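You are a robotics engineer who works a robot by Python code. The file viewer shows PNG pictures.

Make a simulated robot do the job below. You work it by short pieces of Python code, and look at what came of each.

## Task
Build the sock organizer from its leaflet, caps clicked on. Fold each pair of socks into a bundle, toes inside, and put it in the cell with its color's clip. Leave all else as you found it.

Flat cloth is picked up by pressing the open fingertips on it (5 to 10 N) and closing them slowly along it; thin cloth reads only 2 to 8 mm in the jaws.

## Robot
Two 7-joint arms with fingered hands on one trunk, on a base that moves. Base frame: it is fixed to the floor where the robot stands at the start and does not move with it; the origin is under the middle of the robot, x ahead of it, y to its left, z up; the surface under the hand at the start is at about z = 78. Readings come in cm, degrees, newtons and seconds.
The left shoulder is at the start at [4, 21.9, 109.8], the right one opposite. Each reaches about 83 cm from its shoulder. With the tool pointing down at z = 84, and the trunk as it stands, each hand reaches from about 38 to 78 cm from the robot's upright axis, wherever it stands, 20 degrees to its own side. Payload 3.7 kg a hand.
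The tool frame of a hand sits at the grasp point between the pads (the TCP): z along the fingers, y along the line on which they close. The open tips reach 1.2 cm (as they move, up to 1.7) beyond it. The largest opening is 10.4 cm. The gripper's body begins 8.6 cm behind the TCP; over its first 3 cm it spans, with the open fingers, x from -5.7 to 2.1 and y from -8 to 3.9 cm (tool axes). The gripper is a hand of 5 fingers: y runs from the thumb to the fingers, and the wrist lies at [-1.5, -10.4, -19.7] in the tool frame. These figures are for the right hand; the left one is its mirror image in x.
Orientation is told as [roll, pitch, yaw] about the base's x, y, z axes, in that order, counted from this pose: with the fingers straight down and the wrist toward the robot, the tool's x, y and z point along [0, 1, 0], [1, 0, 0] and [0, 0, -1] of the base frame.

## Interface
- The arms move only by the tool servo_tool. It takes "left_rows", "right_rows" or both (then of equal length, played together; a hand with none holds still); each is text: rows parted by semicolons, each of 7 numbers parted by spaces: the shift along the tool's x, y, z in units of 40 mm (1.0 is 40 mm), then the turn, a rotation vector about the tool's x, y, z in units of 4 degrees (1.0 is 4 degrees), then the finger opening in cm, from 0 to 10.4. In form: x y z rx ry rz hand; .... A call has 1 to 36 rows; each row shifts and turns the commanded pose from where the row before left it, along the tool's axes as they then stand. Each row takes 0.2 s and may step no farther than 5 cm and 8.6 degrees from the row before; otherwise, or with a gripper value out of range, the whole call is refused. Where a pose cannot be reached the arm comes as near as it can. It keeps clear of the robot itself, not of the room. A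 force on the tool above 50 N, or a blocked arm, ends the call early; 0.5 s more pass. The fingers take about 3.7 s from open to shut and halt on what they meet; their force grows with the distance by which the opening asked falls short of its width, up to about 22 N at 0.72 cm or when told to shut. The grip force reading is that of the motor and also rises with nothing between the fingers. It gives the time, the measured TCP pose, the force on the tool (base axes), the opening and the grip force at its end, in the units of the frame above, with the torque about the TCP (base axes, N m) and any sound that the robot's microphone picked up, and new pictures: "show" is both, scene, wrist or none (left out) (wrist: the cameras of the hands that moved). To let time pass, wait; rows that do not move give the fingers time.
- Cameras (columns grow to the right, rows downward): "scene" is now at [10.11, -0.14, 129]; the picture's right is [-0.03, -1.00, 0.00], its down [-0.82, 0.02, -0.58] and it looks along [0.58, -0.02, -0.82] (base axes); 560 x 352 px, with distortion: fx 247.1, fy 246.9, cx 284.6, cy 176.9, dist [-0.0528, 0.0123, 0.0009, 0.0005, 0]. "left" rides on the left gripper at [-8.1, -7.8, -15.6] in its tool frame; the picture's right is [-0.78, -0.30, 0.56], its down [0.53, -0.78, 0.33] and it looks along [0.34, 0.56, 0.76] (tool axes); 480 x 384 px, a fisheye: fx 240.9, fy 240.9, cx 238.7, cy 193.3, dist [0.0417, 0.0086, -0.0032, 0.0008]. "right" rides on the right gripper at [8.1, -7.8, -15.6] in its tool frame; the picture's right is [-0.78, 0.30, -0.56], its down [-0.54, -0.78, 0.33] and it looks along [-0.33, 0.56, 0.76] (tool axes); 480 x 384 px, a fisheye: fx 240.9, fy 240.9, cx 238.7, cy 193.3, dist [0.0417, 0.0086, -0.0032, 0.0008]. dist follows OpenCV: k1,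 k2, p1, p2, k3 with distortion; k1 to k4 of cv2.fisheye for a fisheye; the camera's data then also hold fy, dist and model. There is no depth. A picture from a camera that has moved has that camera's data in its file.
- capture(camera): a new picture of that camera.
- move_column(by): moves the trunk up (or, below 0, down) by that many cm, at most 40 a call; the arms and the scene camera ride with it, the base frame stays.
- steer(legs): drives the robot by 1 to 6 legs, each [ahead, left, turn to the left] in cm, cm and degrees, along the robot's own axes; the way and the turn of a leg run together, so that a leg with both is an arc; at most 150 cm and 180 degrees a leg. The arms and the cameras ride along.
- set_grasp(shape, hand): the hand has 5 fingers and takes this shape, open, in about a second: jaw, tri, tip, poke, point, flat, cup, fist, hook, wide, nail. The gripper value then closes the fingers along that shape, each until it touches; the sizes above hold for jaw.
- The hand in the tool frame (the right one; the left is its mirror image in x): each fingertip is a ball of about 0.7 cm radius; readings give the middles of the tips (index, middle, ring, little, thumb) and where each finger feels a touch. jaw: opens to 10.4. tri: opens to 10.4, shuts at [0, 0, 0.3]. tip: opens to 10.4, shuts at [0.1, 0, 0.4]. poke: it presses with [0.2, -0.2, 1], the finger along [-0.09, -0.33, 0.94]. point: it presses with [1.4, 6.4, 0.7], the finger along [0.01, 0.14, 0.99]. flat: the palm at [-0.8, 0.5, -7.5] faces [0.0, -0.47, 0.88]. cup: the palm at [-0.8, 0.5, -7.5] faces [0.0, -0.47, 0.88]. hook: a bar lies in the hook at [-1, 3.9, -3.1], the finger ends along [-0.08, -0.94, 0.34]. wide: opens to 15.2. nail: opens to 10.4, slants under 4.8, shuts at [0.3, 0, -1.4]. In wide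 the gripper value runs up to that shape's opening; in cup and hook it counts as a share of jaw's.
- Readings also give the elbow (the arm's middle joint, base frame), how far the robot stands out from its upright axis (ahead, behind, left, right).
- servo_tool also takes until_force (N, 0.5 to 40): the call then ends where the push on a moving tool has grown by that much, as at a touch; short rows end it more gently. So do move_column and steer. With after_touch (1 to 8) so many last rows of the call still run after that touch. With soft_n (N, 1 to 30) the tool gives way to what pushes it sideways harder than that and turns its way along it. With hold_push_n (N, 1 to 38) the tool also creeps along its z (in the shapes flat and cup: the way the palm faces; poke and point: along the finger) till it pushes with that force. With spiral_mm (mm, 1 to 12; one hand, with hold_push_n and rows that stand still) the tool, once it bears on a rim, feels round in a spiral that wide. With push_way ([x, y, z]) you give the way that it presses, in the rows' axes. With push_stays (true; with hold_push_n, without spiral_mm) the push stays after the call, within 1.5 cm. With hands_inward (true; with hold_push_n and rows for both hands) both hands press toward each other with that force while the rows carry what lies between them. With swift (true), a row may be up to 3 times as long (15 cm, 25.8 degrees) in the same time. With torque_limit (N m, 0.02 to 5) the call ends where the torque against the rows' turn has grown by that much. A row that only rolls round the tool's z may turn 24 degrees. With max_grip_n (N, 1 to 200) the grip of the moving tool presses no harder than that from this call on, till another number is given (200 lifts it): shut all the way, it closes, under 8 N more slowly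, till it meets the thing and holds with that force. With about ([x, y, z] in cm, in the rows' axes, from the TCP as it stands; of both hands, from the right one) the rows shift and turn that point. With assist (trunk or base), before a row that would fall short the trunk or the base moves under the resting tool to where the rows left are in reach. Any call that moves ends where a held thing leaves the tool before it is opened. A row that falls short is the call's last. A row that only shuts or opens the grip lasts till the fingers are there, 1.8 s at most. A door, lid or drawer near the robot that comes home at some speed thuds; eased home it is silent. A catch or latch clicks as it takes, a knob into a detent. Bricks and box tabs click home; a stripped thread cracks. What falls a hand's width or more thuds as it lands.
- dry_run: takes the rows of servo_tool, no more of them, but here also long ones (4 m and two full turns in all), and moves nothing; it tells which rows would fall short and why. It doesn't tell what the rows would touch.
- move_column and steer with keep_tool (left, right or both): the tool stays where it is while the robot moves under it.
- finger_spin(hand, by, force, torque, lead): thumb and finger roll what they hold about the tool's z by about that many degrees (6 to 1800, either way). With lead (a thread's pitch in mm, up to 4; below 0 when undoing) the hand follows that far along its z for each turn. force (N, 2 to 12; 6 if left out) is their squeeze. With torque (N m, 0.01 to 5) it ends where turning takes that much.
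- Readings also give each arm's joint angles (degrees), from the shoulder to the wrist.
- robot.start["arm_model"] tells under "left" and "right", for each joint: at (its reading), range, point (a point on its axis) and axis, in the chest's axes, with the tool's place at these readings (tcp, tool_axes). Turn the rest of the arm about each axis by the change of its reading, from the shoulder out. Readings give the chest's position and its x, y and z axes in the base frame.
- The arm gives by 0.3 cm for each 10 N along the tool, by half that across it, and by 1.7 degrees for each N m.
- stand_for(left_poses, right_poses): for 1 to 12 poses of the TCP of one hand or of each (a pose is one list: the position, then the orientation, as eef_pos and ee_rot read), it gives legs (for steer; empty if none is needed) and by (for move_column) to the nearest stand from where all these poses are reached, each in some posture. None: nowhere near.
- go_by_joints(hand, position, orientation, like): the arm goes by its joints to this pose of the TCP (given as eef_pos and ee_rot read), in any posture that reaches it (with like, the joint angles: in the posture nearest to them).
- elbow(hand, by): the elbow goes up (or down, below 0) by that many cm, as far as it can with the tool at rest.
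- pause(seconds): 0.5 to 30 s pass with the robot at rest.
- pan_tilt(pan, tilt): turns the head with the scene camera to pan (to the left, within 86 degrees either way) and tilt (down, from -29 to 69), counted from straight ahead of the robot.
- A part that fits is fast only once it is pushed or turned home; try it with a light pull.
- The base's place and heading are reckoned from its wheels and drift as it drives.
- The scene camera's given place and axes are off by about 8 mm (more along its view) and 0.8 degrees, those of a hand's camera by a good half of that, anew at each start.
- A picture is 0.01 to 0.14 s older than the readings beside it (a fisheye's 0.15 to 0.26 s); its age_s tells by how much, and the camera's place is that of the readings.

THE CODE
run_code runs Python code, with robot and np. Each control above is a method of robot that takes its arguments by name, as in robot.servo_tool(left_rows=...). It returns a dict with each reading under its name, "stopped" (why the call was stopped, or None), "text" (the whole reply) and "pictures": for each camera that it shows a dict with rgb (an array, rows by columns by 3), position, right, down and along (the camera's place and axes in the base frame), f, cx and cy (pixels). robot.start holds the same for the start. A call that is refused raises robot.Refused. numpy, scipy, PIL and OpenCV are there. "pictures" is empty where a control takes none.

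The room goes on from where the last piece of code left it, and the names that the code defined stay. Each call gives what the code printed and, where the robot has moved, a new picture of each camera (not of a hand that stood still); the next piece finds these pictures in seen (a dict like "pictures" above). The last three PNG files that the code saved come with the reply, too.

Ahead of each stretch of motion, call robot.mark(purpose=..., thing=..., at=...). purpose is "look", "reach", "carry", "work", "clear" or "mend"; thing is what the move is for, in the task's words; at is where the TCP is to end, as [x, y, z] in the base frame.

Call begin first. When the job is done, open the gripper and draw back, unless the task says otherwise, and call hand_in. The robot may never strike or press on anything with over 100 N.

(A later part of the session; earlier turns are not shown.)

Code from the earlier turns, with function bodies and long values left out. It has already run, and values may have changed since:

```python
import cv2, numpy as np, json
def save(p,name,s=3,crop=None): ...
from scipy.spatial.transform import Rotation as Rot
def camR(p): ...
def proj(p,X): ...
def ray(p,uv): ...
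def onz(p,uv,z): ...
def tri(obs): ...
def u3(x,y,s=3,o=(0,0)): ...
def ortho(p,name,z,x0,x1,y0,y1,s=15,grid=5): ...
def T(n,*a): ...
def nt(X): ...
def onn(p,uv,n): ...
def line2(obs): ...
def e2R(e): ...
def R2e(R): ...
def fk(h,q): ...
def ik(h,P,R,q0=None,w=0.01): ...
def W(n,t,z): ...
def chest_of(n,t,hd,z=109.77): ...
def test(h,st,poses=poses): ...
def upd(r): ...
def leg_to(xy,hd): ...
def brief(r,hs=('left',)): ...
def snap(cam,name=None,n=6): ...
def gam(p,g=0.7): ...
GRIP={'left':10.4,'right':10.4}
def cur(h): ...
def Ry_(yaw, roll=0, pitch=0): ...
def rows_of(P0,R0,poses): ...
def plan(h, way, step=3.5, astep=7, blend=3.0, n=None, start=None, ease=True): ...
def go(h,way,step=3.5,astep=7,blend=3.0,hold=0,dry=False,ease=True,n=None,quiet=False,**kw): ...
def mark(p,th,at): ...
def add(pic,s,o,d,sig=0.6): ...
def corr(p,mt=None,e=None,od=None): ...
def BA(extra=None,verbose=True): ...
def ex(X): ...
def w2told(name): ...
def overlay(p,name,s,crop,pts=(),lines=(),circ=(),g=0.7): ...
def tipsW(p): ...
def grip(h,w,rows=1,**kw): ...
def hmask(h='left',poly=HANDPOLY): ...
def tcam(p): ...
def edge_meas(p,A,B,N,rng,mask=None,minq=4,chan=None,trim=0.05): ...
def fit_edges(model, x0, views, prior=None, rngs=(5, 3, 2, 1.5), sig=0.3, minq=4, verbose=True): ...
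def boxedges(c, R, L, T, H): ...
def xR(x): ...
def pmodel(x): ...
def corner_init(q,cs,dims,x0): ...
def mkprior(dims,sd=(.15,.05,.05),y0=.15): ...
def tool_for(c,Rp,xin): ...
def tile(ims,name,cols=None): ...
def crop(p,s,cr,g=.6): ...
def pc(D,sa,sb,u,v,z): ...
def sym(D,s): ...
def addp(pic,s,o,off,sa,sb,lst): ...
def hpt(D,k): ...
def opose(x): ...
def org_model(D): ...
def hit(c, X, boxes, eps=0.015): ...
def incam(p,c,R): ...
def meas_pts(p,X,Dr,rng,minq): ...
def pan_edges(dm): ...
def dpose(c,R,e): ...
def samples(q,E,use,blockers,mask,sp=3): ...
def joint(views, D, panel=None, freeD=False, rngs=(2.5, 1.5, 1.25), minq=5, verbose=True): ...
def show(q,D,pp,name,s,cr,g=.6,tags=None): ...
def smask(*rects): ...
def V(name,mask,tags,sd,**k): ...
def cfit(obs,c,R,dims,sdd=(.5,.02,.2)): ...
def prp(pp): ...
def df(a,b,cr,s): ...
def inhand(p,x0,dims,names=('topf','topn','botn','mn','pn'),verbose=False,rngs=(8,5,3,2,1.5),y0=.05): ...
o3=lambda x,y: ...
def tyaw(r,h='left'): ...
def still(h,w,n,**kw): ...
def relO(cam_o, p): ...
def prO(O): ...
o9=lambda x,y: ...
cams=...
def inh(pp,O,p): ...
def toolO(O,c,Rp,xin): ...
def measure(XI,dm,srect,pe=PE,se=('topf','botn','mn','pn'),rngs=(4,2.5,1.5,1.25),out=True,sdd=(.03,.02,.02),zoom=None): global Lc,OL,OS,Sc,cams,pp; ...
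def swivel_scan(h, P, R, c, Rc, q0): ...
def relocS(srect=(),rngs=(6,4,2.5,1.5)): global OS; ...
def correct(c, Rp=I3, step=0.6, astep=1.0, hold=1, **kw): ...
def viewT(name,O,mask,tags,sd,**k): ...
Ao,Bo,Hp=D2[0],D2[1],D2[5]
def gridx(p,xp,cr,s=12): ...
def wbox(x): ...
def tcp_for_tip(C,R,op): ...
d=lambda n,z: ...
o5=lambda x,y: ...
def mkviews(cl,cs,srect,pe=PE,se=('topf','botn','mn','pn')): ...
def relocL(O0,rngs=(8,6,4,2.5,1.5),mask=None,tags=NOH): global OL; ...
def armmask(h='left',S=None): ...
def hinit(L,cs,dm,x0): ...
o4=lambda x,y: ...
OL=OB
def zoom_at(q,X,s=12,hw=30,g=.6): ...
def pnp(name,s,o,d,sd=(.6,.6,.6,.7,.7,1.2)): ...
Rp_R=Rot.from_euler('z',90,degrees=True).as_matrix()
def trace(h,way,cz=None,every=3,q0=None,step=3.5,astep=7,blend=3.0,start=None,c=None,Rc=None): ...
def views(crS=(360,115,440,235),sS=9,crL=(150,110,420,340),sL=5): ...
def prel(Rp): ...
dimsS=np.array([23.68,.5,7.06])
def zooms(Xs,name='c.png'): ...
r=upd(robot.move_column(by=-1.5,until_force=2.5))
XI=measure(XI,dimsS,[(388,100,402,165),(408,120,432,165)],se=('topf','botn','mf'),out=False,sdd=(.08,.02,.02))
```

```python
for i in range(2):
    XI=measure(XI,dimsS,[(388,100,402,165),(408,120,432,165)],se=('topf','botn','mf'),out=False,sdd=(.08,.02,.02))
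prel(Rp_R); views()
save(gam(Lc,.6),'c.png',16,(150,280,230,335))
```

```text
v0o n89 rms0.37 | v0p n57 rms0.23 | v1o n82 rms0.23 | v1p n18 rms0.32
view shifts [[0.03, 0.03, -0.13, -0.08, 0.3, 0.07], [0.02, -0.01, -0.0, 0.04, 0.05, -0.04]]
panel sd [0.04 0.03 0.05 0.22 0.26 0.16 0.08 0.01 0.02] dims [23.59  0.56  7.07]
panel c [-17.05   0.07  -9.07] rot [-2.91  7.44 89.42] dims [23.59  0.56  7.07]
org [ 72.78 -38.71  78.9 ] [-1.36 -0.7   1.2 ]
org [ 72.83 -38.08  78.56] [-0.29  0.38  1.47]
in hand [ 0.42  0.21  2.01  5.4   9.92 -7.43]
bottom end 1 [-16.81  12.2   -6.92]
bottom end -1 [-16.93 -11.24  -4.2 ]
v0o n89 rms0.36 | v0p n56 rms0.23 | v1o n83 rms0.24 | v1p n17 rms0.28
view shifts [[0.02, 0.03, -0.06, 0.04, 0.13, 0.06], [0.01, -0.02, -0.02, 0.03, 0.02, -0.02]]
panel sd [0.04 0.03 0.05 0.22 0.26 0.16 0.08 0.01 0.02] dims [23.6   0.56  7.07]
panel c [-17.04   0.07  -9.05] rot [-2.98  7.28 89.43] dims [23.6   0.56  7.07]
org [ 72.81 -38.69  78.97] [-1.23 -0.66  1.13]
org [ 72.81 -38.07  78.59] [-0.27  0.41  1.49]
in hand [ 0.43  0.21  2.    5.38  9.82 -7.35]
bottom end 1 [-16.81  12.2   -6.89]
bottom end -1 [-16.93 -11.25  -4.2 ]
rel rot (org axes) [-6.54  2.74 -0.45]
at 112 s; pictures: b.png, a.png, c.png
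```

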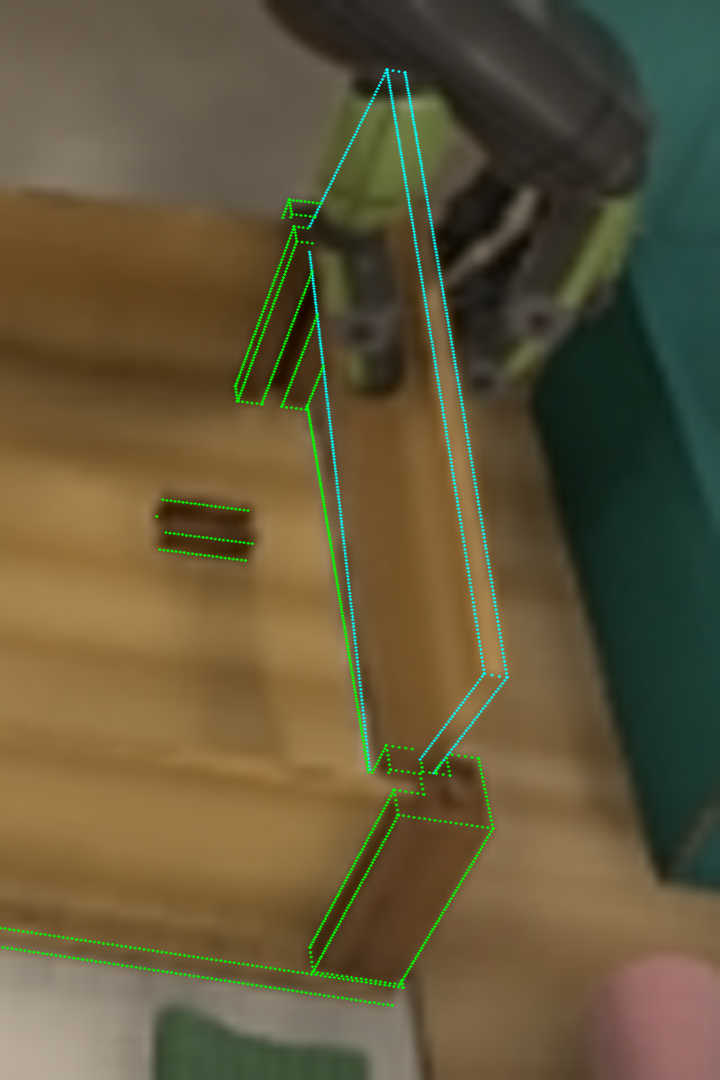

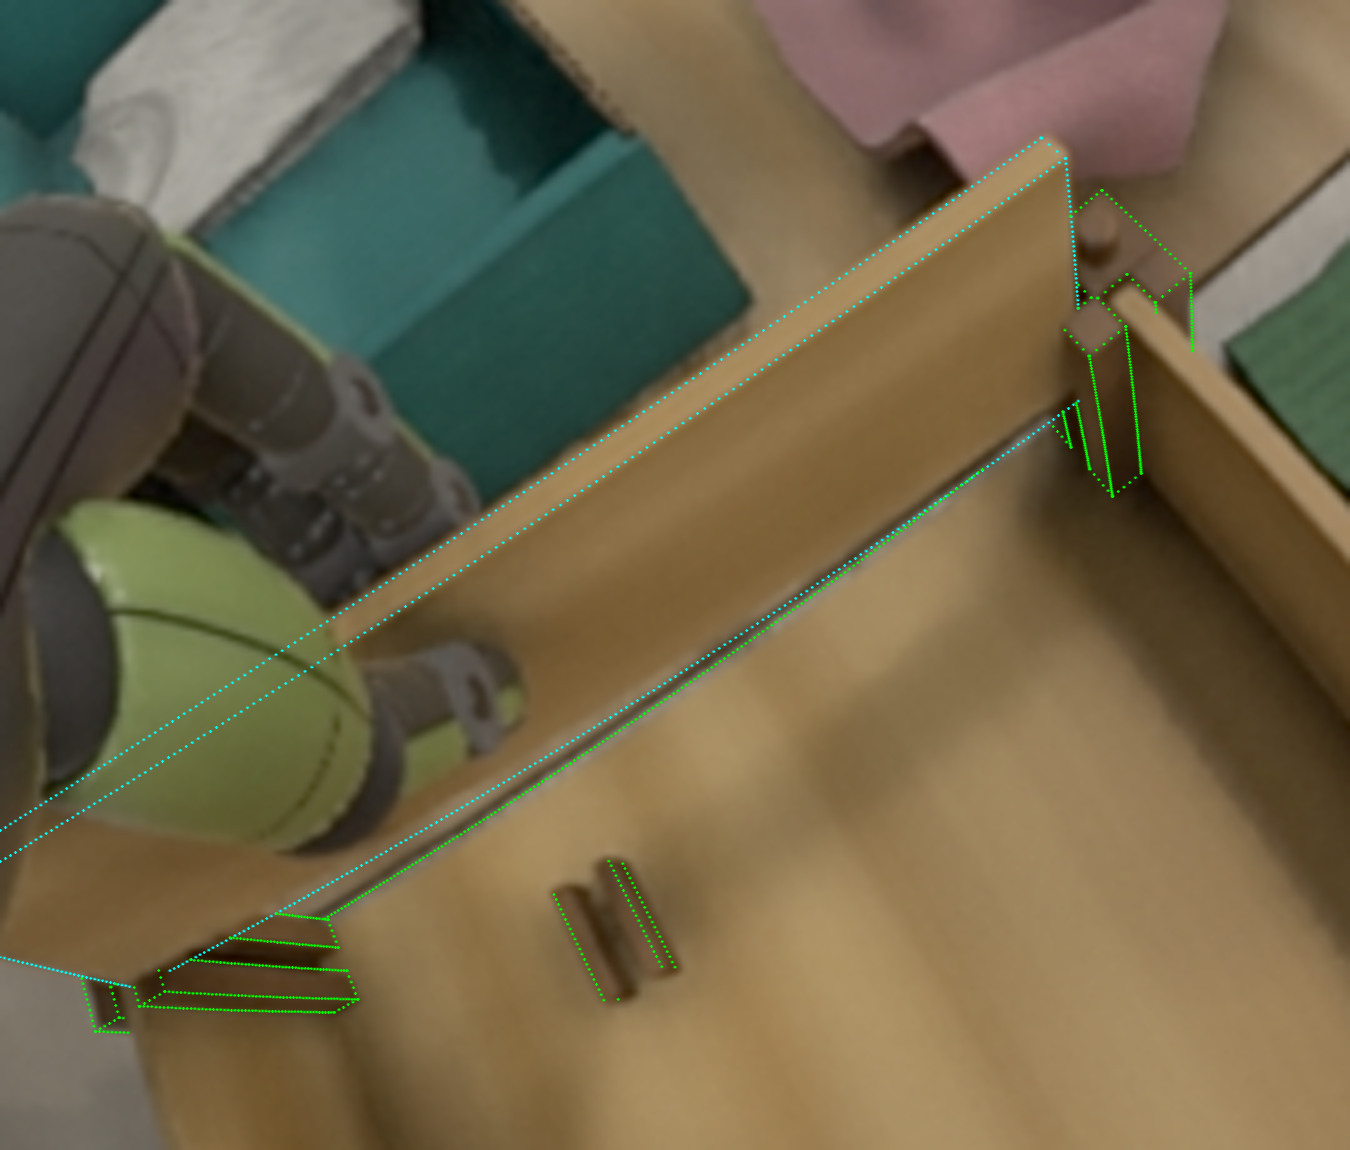

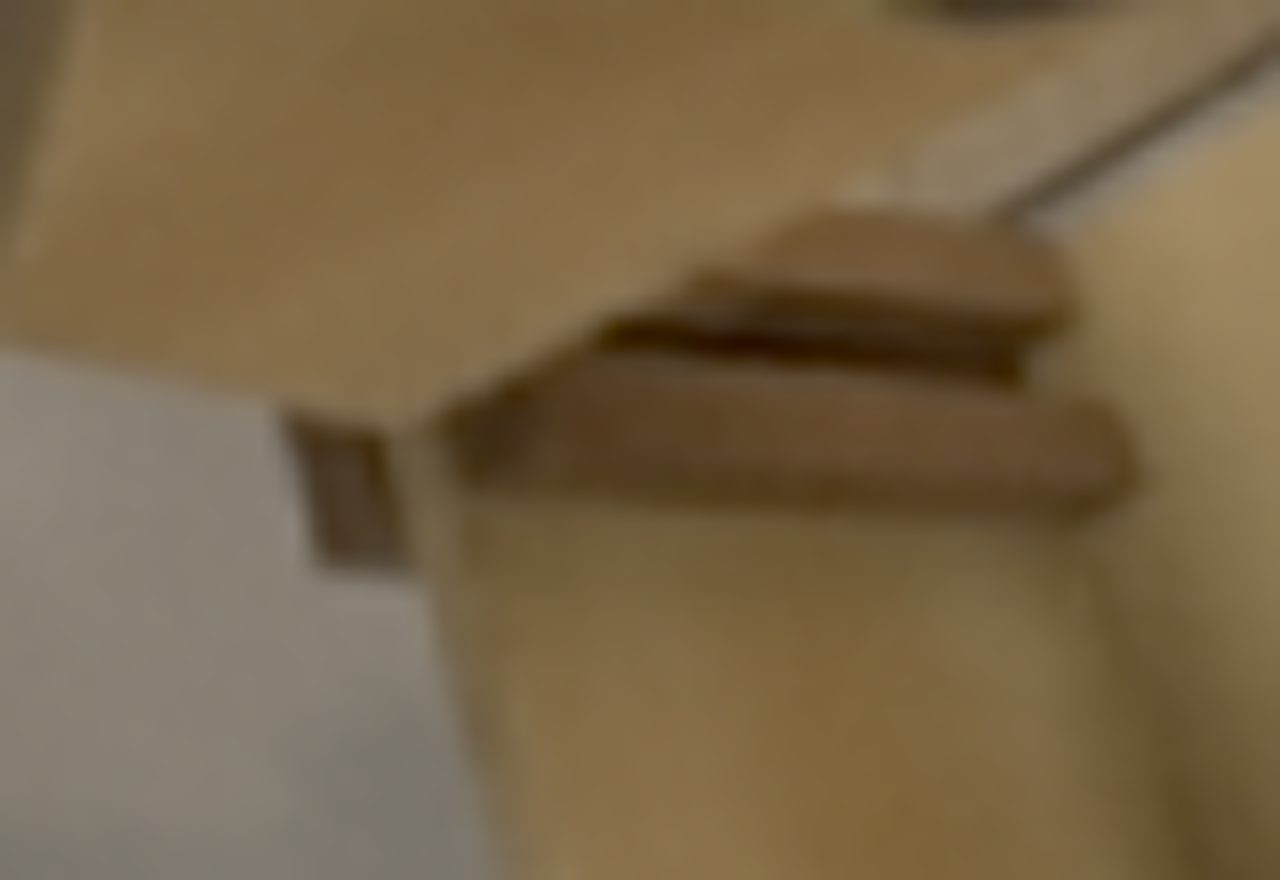

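```python
def mkpp(corner_k,X,rv,Rp,dm):
    R=Rot.from_rotvec(np.radians(rv)).as_matrix()@Rp; return (np.array(X)-R@(np.array(corner_k)*dm/2),R,dm)
dm=np.array([23.64,.5,7.06])
pp=mkpp((1,0,1),(-17.02,12.24,-7.28),(-6.5,2.3,-.1),Rp_R,dm)
print('near bottom',pp[0]+pp[1]@(np.array([-1,0,1])*dm/2),'near mouth',pp[0]+pp[1]@np.array([-11.82,0,3.53-2.6]))
tg=mkpp((1,0,1),(-17.24,11.78,-7.35),(-2.0,.3,.1),Rp_R,dm)
print('near bottom',tg[0]+tg[1]@(np.array([-1,0,1])*dm/2))
mark('mend','short wall',cur('left')[0]+[0,0,1])
r=correct(tg[0],tg[1],astep=1.5)
XI=measure(XI,dimsS,[(388,100,402,165),(408,120,432,165)],se=('topf','botn','mf'),out=False,sdd=(.08,.02,.02))
prel(Rp_R); zooms([(-Ao,Bo,-Hp),(-Ao,-Bo,-Hp)]); save(gam(Lc,.6),'a.png',16,(150,275,230,330))
```

```text
near bottom [-17.01 -11.25  -4.6 ] near mouth [-17.11 -11.54  -7.18]
near bottom [-17.2  -11.85  -6.53]
t 114.3 stopped None base [16.84, -33.47, -17.6] chest z 111.3
left pos [82.83, -38.4, 91.43] nt [ 72.75 -55.16  91.43] rot [-6.5, -6.2, -83.5] F [0.8, -0.4, -0.4] M [0.08, -0.02, 0.01] w 0.04 gf 10.1 q [76.4, 22.6, -53.2, 42.4, 95.8, -78.5, -51.8] elb [58.91, -12.42, 105.51]
  | left_touch: [[-0.66, 0.37, 0.54], [1.03, 0.21, 0.38], [2.61, 0.02, 0.02], -, [0.07, -0.31, 0.32]]
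  | left joints allow a turn about the tool's z of: [10.0, -150.0]
v0o n122 rms0.33 | v0p n70 rms0.18 | v1o n81 rms0.22 | v1p n17 rms0.40
view shifts [[-0.03, -0.19, 0.3, -0.38, -0.23, -0.41], [-0.01, -0.01, 0.01, 0.02, -0.1, 0.05]]
panel sd [0.04 0.03 0.05 0.17 0.23 0.11 0.07 0.01 0.02] dims [23.61  0.56  7.06]
panel c [-17.16  -0.12 -10.53] rot [-2.41 -1.53 90.7 ] dims [23.61  0.56  7.06]
org [ 72.62 -38.73  78.67] [-1.46 -1.03  1.55]
org [ 72.81 -38.09  78.58] [-0.37  0.43  1.43]
in hand [ 0.27  0.26  1.82  1.97  8.69 -6.61]
bottom end 1 [-17.46  11.72  -7.12]
bottom end -1 [-17.17 -11.89  -6.88]
rel rot (org axes) [-0.56 -2.51  0.72]
at 114 s; pictures: scene, left, c.png, a.png
```

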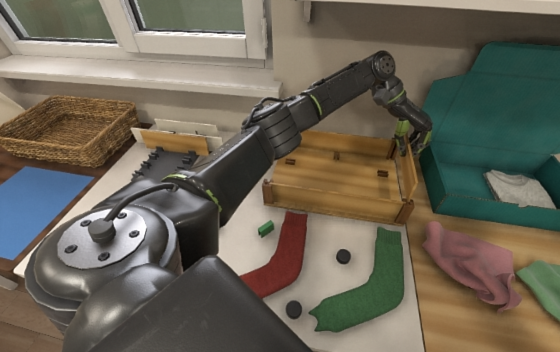

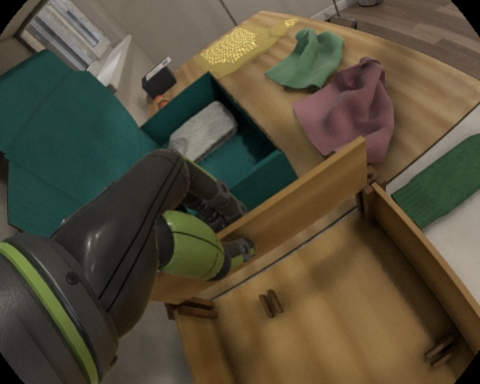

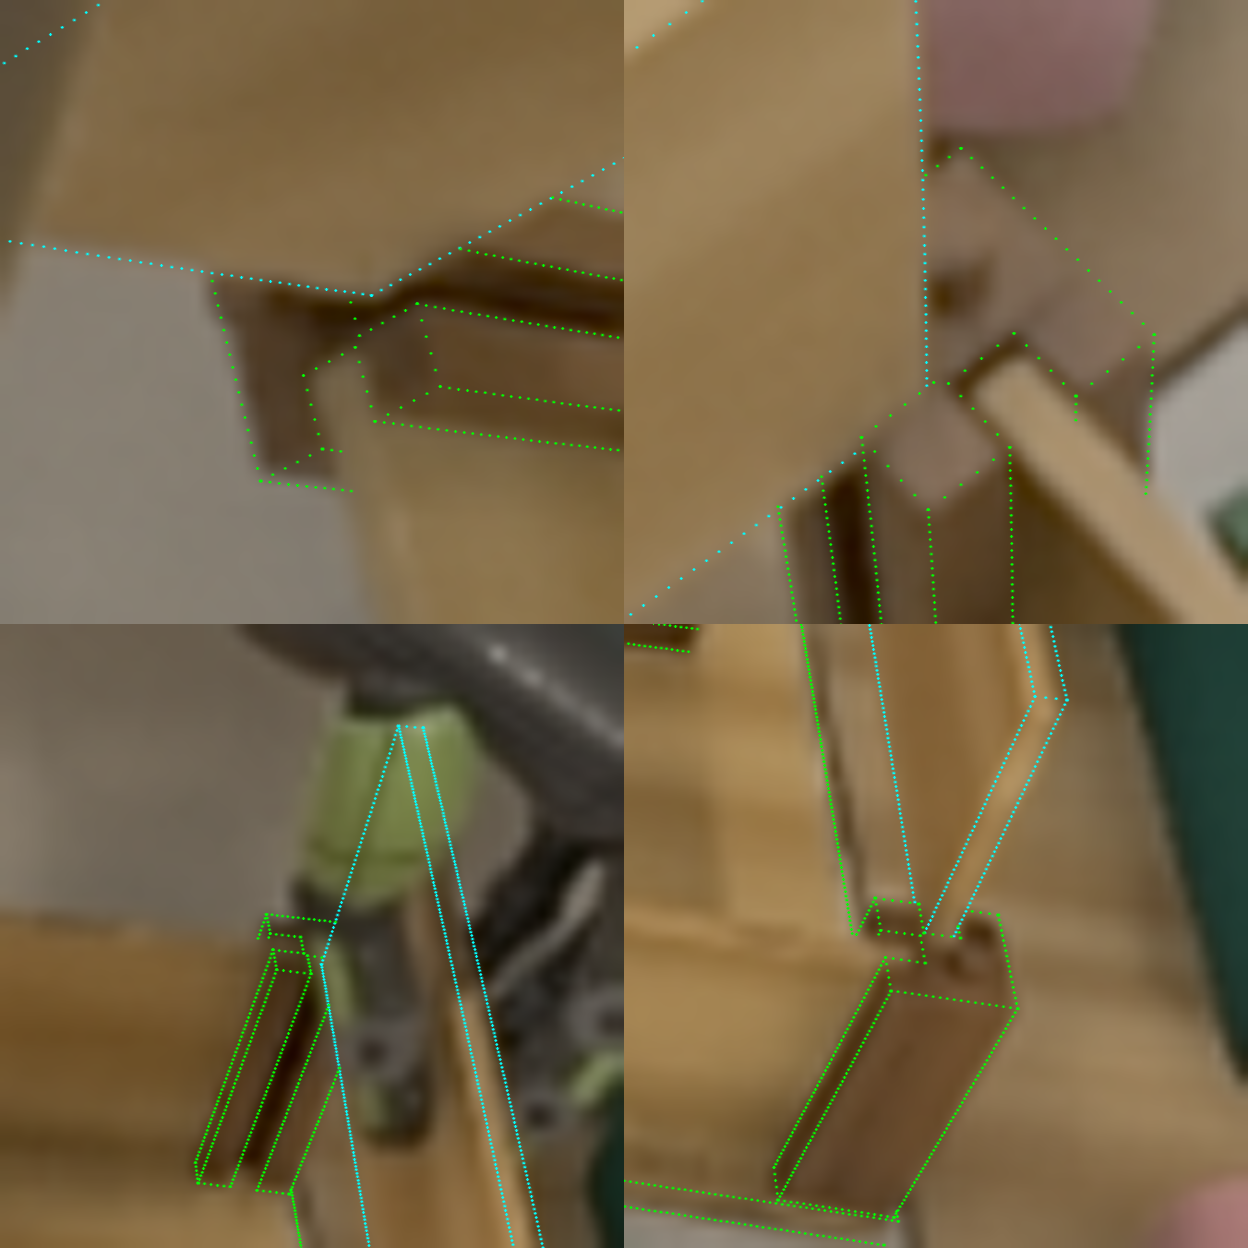

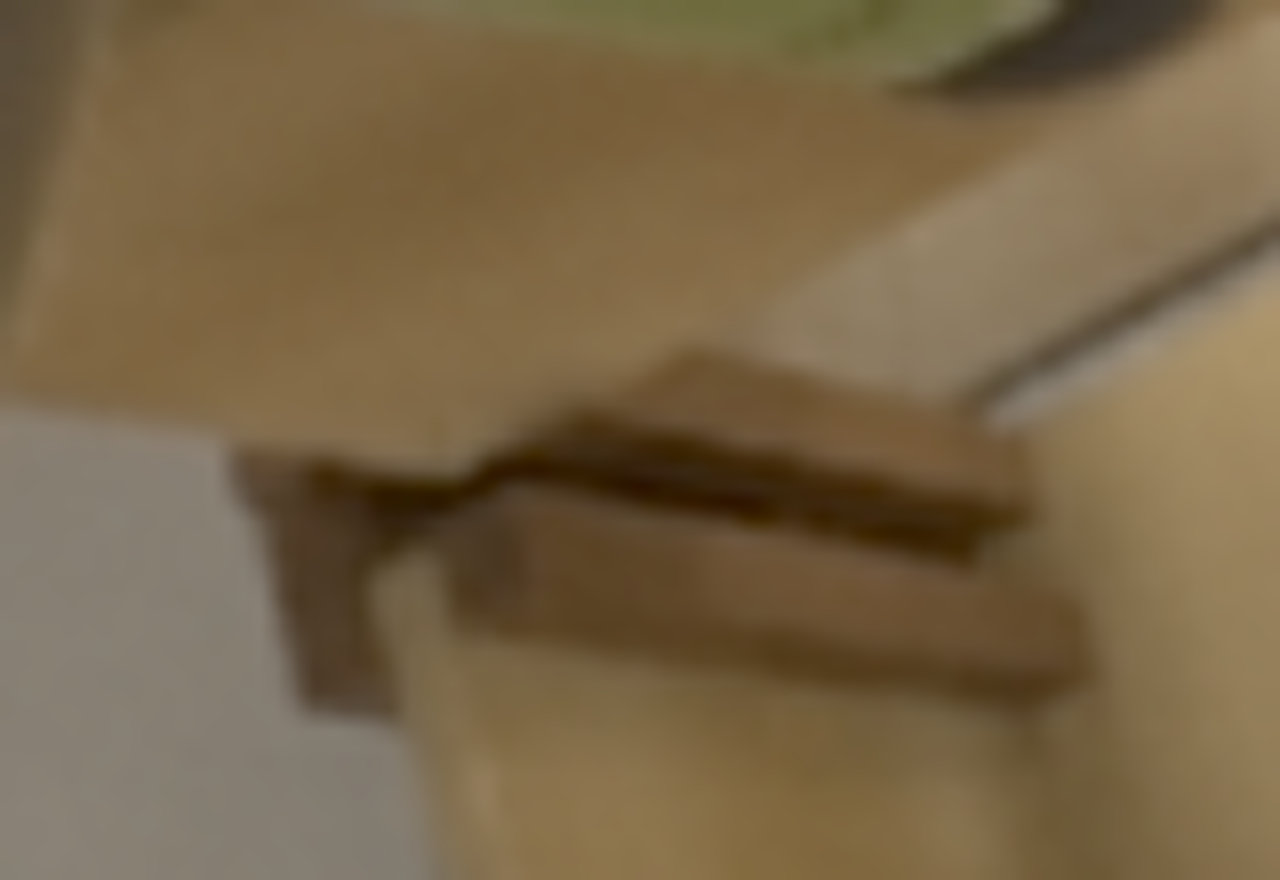

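```python
dm=pp[2]
tg=mkpp((1,0,1),(-17.25,11.72,-7.1),(-.6,-1.3,.2),Rp_R,dm)
print('near bottom',tg[0]+tg[1]@(np.array([-1,0,1])*dm/2))
r=correct(tg[0],tg[1],astep=1.0)
XI=measure(XI,dimsS,[(388,100,402,165),(408,120,432,165)],se=('topf','botn','mf'),out=False,sdd=(.08,.02,.02))
prel(Rp_R); zooms([(-Ao,Bo,-Hp),(-Ao,-Bo,-Hp)]); save(gam(Lc,.6),'a.png',16,(150,275,230,330))
```

```text
near bottom [-17.17 -11.89  -6.85]
t 115.1 stopped None base [16.84, -33.47, -17.6] chest z 111.3
left pos [82.86, -38.45, 91.4] nt [ 72.77 -55.22  91.4 ] rot [-7.0, -5.2, -82.9] F [0.2, 0.1, -0.8] M [-0.02, -0.01, 0.01] w 0.04 gf 10.0 q [77.0, 21.9, -53.7, 41.3, 95.3, -78.9, -51.1] elb [58.98, -12.79, 105.8]
  | left_touch: [[-0.62, 0.37, 0.54], [1.11, 0.17, 0.38], [2.65, 0.07, -0.05], -, [0.19, -0.29, 0.34]]
  | left joints allow a turn about the tool's z of: [10.0, -150.0]
v0o n114 rms0.35 | v0p n69 rms0.22 | v1o n80 rms0.20 | v1p n16 rms0.37
view shifts [[0.02, 0.05, -0.01, 0.08, 0.02, 0.03], [-0.02, 0.01, 0.02, 0.01, -0.09, 0.09]]
panel sd [0.04 0.03 0.05 0.17 0.24 0.11 0.07 0.01 0.02] dims [23.62  0.56  7.06]
panel c [-17.21  -0.16 -10.45] rot [-1.77 -0.66 90.53] dims [23.62  0.56  7.06]
org [ 72.67 -38.71  78.68] [-1.44 -0.94  1.51]
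org [ 72.81 -38.11  78.56] [-0.46  0.44  1.34]
in hand [ 0.28  0.26  1.85  1.93  9.1  -6.21]
bottom end 1 [-17.42  11.69  -7.07]
bottom end -1 [-17.2  -11.93  -6.77]
rel rot (org axes) [-0.71 -1.55  0.54]
at 115 s; pictures: scene, c.png, a.png
```

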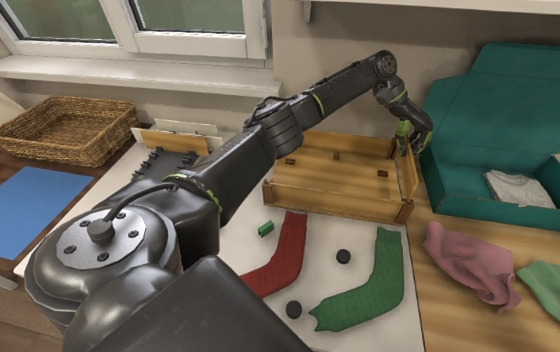

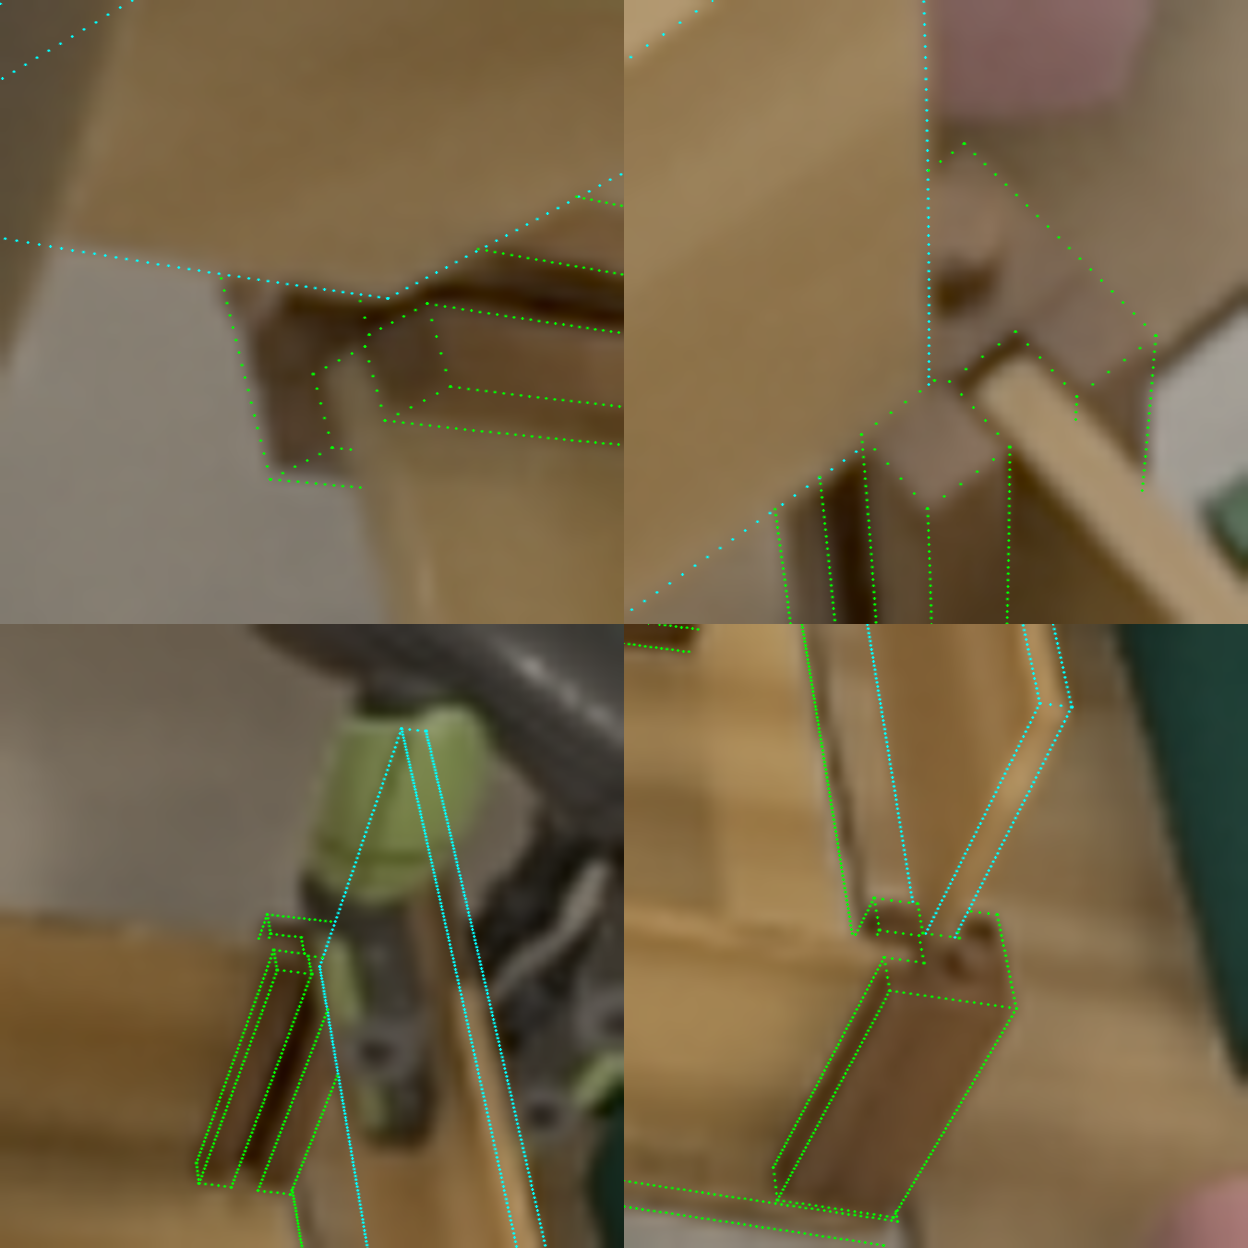

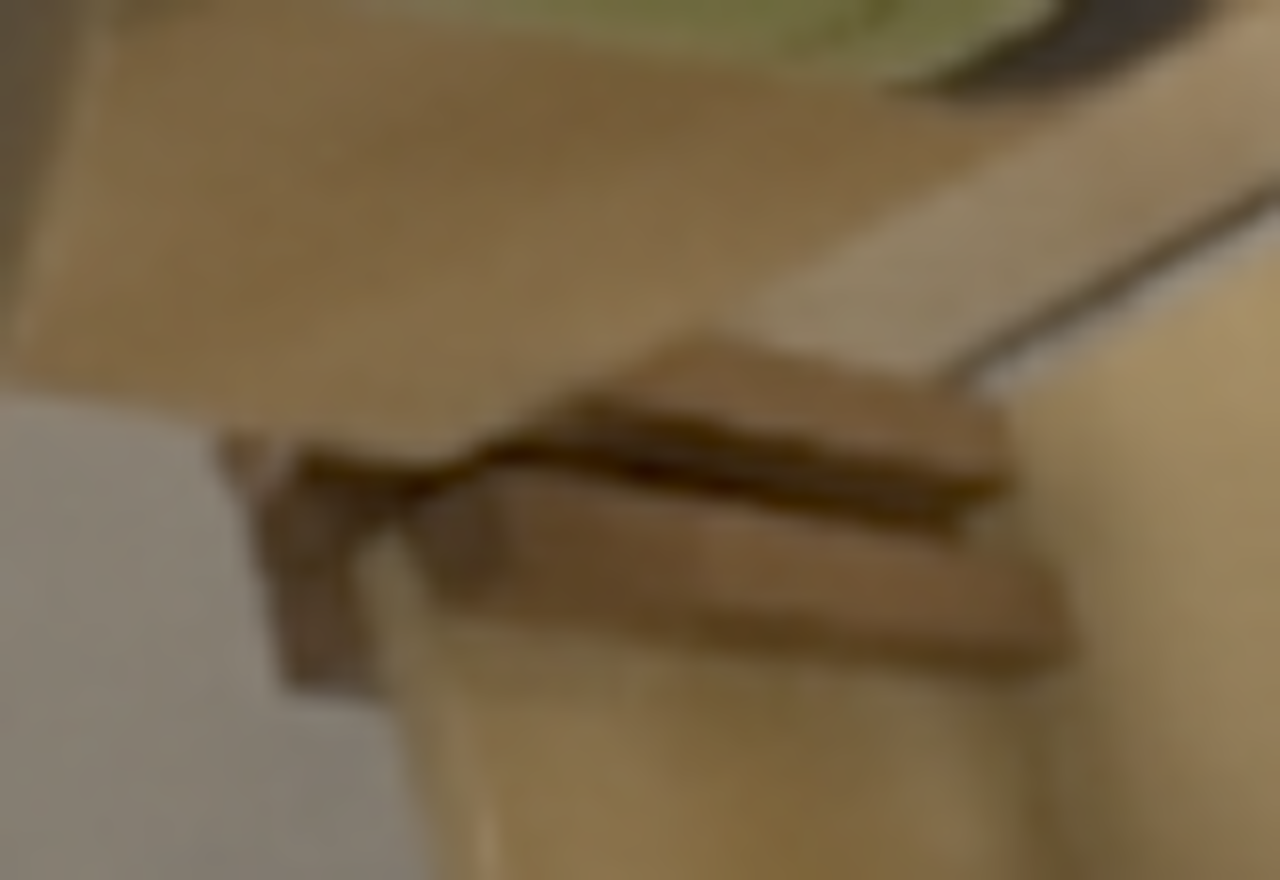

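```python
dm=pp[2]
tg=mkpp((1,0,1),(-17.21,11.72,-7.17),(-.9,-1.3,.12),Rp_R,dm)
print('near bottom',tg[0]+tg[1]@(np.array([-1,0,1])*dm/2))
r=correct(tg[0],tg[1],astep=1.0)
XI=measure(XI,dimsS,[(388,100,402,165),(408,120,432,165)],se=('topf','botn','mf'),out=False,sdd=(.08,.02,.02))
prel(Rp_R); zooms([(-Ao,Bo,-Hp),(-Ao,-Bo,-Hp)]); save(gam(Lc,.6),'a.png',16,(150,275,230,330))
```

```text
near bottom [-17.16 -11.9   -6.8 ]
t 116.0 stopped None base [16.84, -33.47, -17.6] chest z 111.3
left pos [82.83, -38.34, 91.44] nt [ 72.76 -55.11  91.44] rot [-6.8, -4.8, -82.6] F [-0.1, -0.3, -0.6] M [0.03, -0.05, 0.05] w 0.04 gf 10.0 q [77.0, 22.3, -53.9, 42.1, 94.9, -78.8, -50.4] elb [58.91, -12.61, 105.8]
  | left_touch: [[-0.7, 0.41, 0.48], [1.1, 0.18, 0.4], -, -, [0.06, -0.23, 0.21]]
  | left joints allow a turn about the tool's z of: [10.0, -150.0]
v0o n111 rms0.31 | v0p n69 rms0.21 | v1o n82 rms0.21 | v1p n15 rms0.55
view shifts [[-0.11, -0.01, 0.21, -0.01, -0.52, 0.11], [0.0, -0.02, -0.02, 0.07, -0.01, 0.0]]
panel sd [0.04 0.03 0.05 0.18 0.24 0.11 0.07 0.01 0.02] dims [23.62  0.55  7.06]
panel c [-17.05  -0.06 -10.6 ] rot [-1.13 -0.64 90.12] dims [23.62  0.55  7.06]
org [ 72.67 -38.82  78.47] [-1.97 -0.95  1.4 ]
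org [ 72.79 -38.11  78.58] [-0.47  0.51  1.34]
in hand [ 0.32  0.24  1.79  1.41  8.49 -6.19]
bottom end 1 [-17.15  11.77  -7.14]
bottom end -1 [-17.1  -11.85  -7.01]
rel rot (org axes) [-0.31 -1.13  0.12]
at 116 s; pictures: scene, c.png, a.png
```

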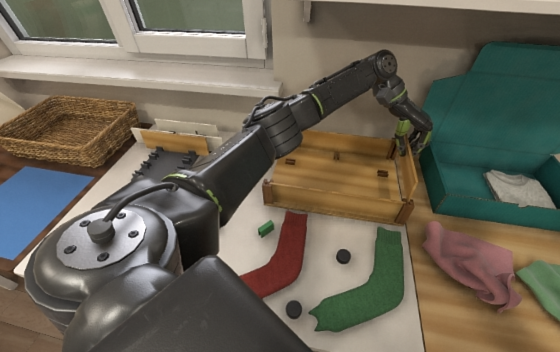

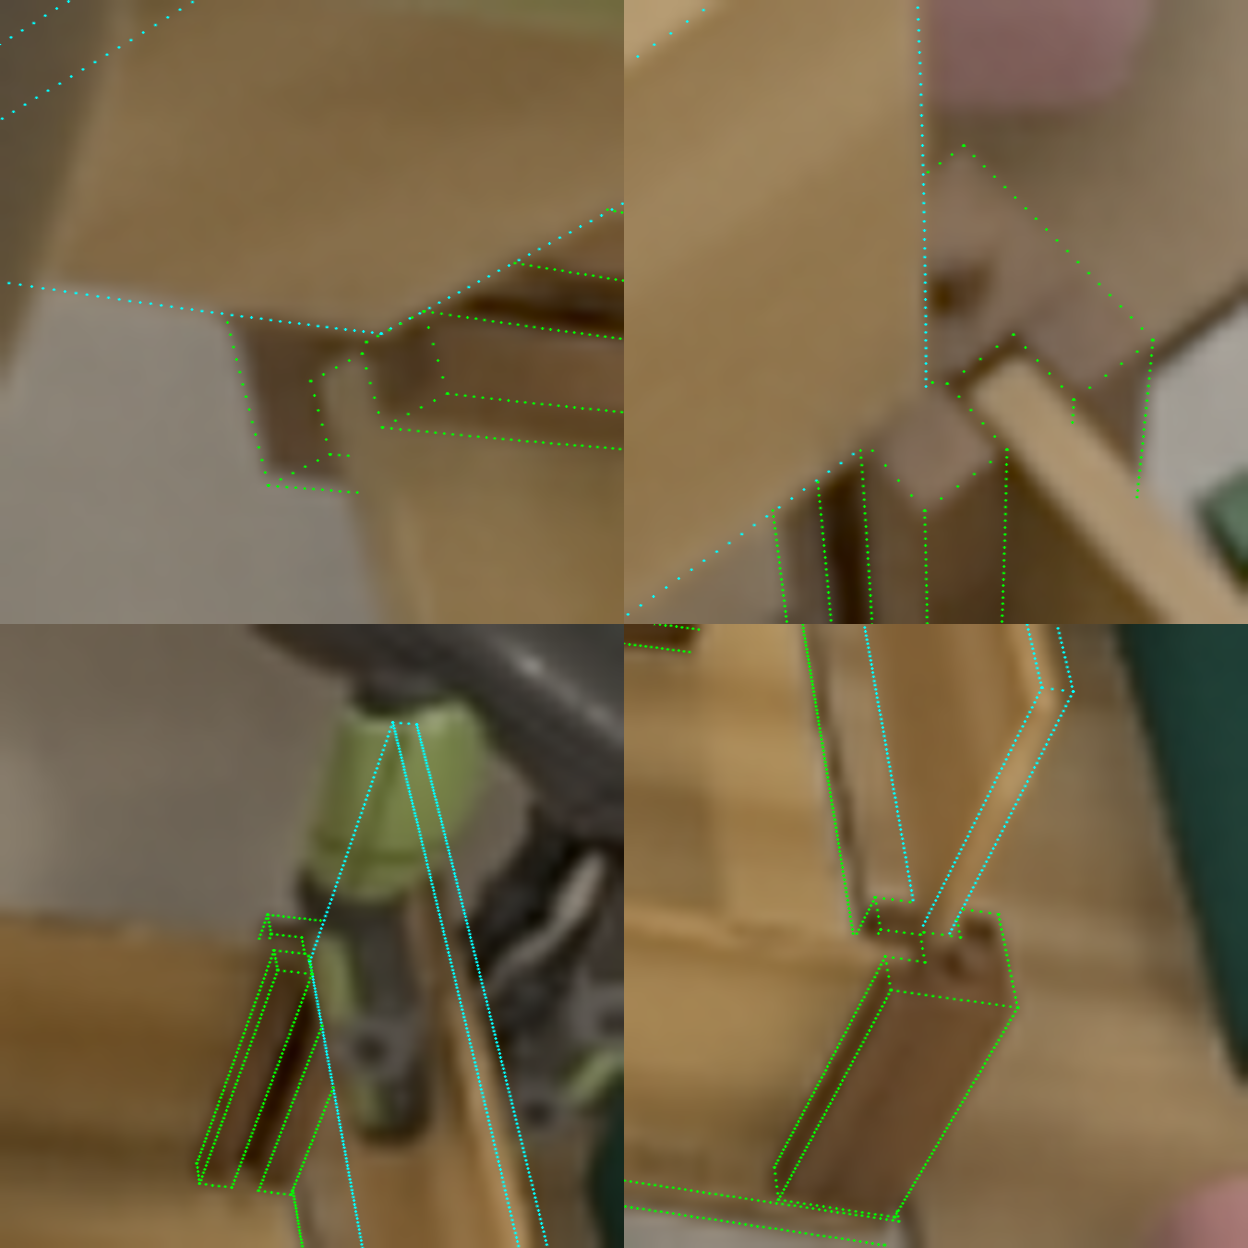

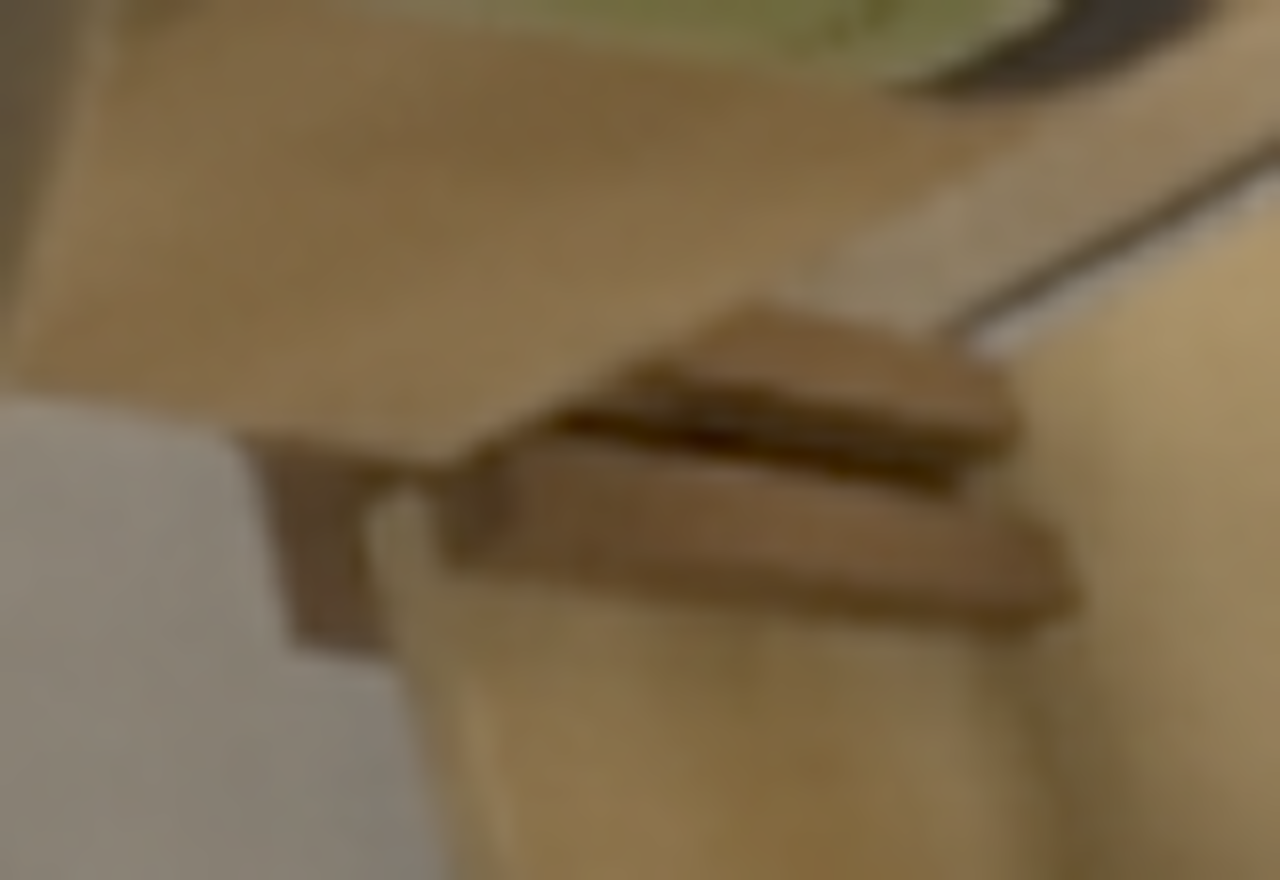

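```python
P,R=cur('left'); ea=OL[1][:,0]; eb=OL[1][:,1]; ez=OL[1][:,2]
dR=Rot.from_rotvec(ez*np.radians(.2)).as_matrix()
ps=[(P-.07*ea+.03*ez,dR@R,0),(P-.09*ea+.15*ez,dR@R,0),(P-.1*ea+.45*ez,dR@R,0),(P-.1*ea+.9*ez,dR@R,0),(P-.1*ea+.9*ez,dR@R,0)]
print(GRIP)
ps=[(p,r_,GRIP['left']) for p,r_,g in ps]
mark('carry','short wall',P-[0,0,7.1])
r=upd(robot.servo_tool(left_rows=rows_of(P,R,ps),until_force=3)); brief(r)
XI=measure(XI,dimsS,[(388,100,402,165),(408,120,432,165)],se=('topf','botn','mf'),out=False,sdd=(.08,.02,.02))
prel(Rp_R); zooms([(-Ao,Bo,-Hp),(-Ao,-Bo,-Hp)])
```

```text
{'left': 0.0, 'right': 10.4}
t 117.5 stopped stopped in row 5 (left hand): the force on the tool changed by as much as was asked; the commanded pose now lies on the row's line, as far along as the tool got base [16.84, -33.47, -17.6] chest z 111.3
left pos [82.89, -38.39, 91.02] nt [ 72.81 -55.17  91.02] rot [-6.8, -4.8, -82.6] F [1.5, 0.6, -0.2] M [-0.02, -0.04, 0.06] w 0.04 gf 9.7 q [76.6, 22.1, -53.7, 41.9, 94.7, -78.5, -50.7] elb [58.9, -12.7, 105.58]
  | left_touch: [[-0.71, 0.37, 0.41], [1.05, 0.24, 0.42], -, -, [0.18, -0.31, 0.3]]
  | left joints allow a turn about the tool's z of: [10.0, -150.0]
  | stopped in row 5 (left hand): the force on the tool changed by as much as was asked; the commanded pose now lies on the row's line, as far along as the tool got
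v0o n112 rms0.32 | v0p n67 rms0.17 | v1o n82 rms0.23 | v1p n18 rms0.44
view shifts [[0.11, 0.02, -0.16, 0.06, 0.25, -0.08], [-0.01, 0.02, 0.02, 0.04, -0.04, 0.03]]
panel sd [0.04 0.03 0.05 0.17 0.23 0.11 0.07 0.01 0.02] dims [23.64  0.55  7.06]
panel c [-17.15  -0.05 -10.09] rot [-0.36 -2.05 90.53] dims [23.64  0.55  7.06]
org [ 72.69 -38.71  78.63] [-1.72 -0.89  1.48]
org [ 72.82 -38.12  78.56] [-0.51  0.55  1.31]
in hand [ 0.34  0.22  1.79  1.2   7.05 -5.88]
bottom end 1 [-17.36  11.69  -6.34]
bottom end -1 [-17.13 -11.94  -6.78]
rel rot (org axes) [ 1.07 -1.53  0.54]
at 118 s; pictures: scene, left, c.png
```

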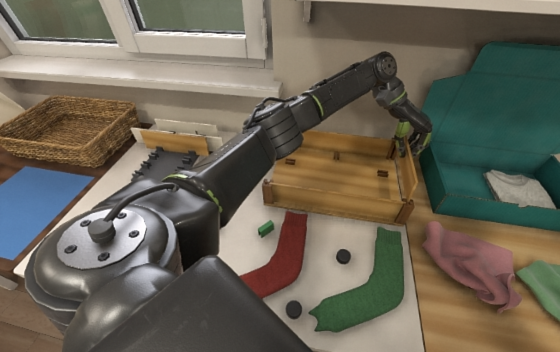

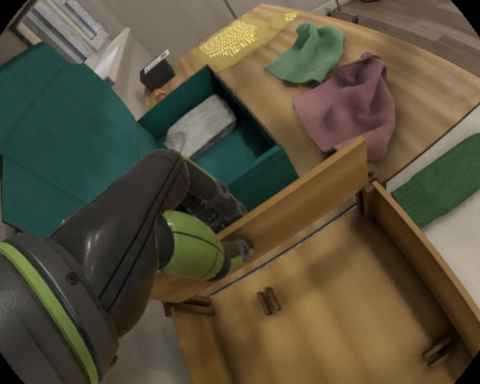

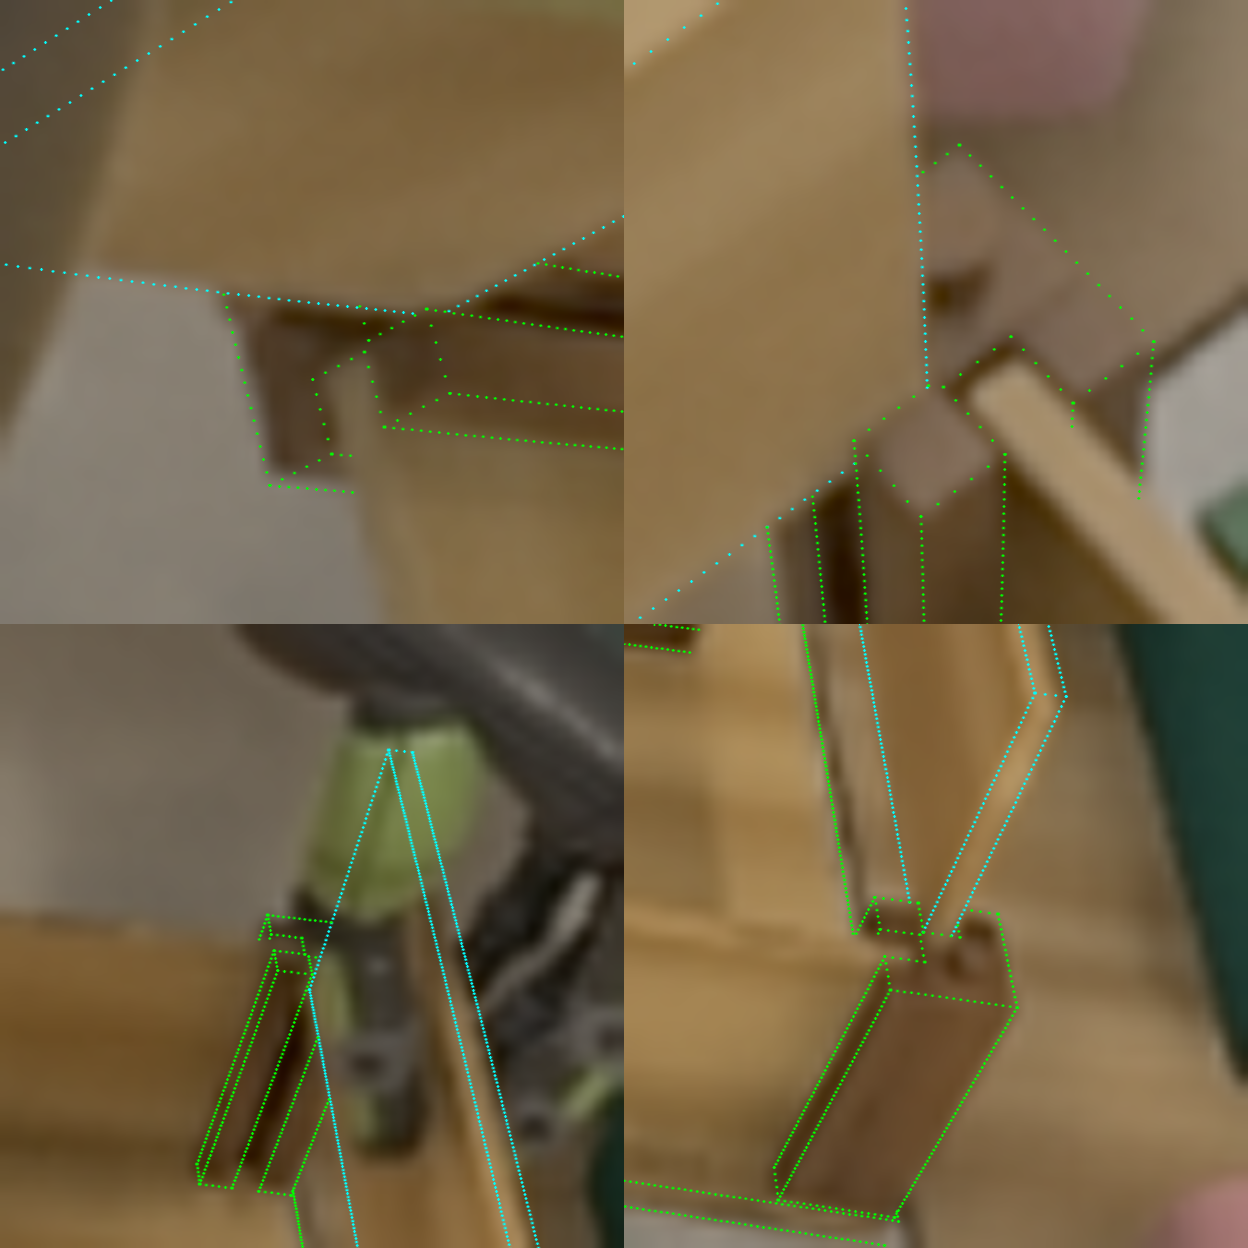

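```python
P,R=cur('left')
ps=[(P+.08*eb+.03*ea+.15*ez,R,0),(P+.1*eb+.04*ea+.5*ez,R,0)]
r=upd(robot.servo_tool(left_rows=rows_of(P,R,ps))); brief(r)
r=upd(robot.move_column(by=-6.6,until_force=5)); brief(r)
L=snap('left'); S=snap('scene'); save(gam(L,.7),'a.png',3); save(gam(S,.9),'b.png',7,(255,90,440,230))
```

```text
t 118.3 stopped None base [16.84, -33.47, -17.6] chest z 111.3
left pos [83.04, -38.33, 90.44] nt [ 72.97 -55.14  90.44] rot [-6.9, -4.8, -82.5] F [2.1, 0.3, 0.3] M [0.01, -0.02, 0.08] w 0.04 gf 10.4 q [76.3, 21.8, -53.6, 40.9, 94.6, -78.3, -51.5] elb [58.91, -12.8, 105.4]
  | left_touch: [[-0.74, 0.37, 0.44], [0.98, 0.18, 0.36], -, -, [0.05, -0.31, 0.26]]
  | left joints allow a turn about the tool's z of: [10.0, -150.0]
t 122.8 stopped the force on the tool changed by as much as was asked; the commanded pose is now the measured one base [16.84, -33.46, -17.6] chest z 105.04
left pos [82.95, -38.5, 84.53] nt [ 72.84 -55.29  84.53] rot [-6.7, -4.9, -82.8] F [0.4, -1.7, 1.1] M [0.05, -0.06, 0.03] w 0.11 gf 10.3 q [76.5, 21.4, -53.1, 40.7, 94.2, -78.6, -51.6] elb [58.91, -13.0, 99.2]
  | left_touch: [[-0.71, 0.44, 0.43], [1.14, 0.19, 0.49], [2.78, 0.05, -0.09], [4.27, -0.02, -1.26], [0.01, -0.18, 0.32]]
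  | stopped: the force on the tool changed by as much as was asked; the commanded pose is now the measured one
at 123 s; pictures: scene, right, left, a.png, b.png
```

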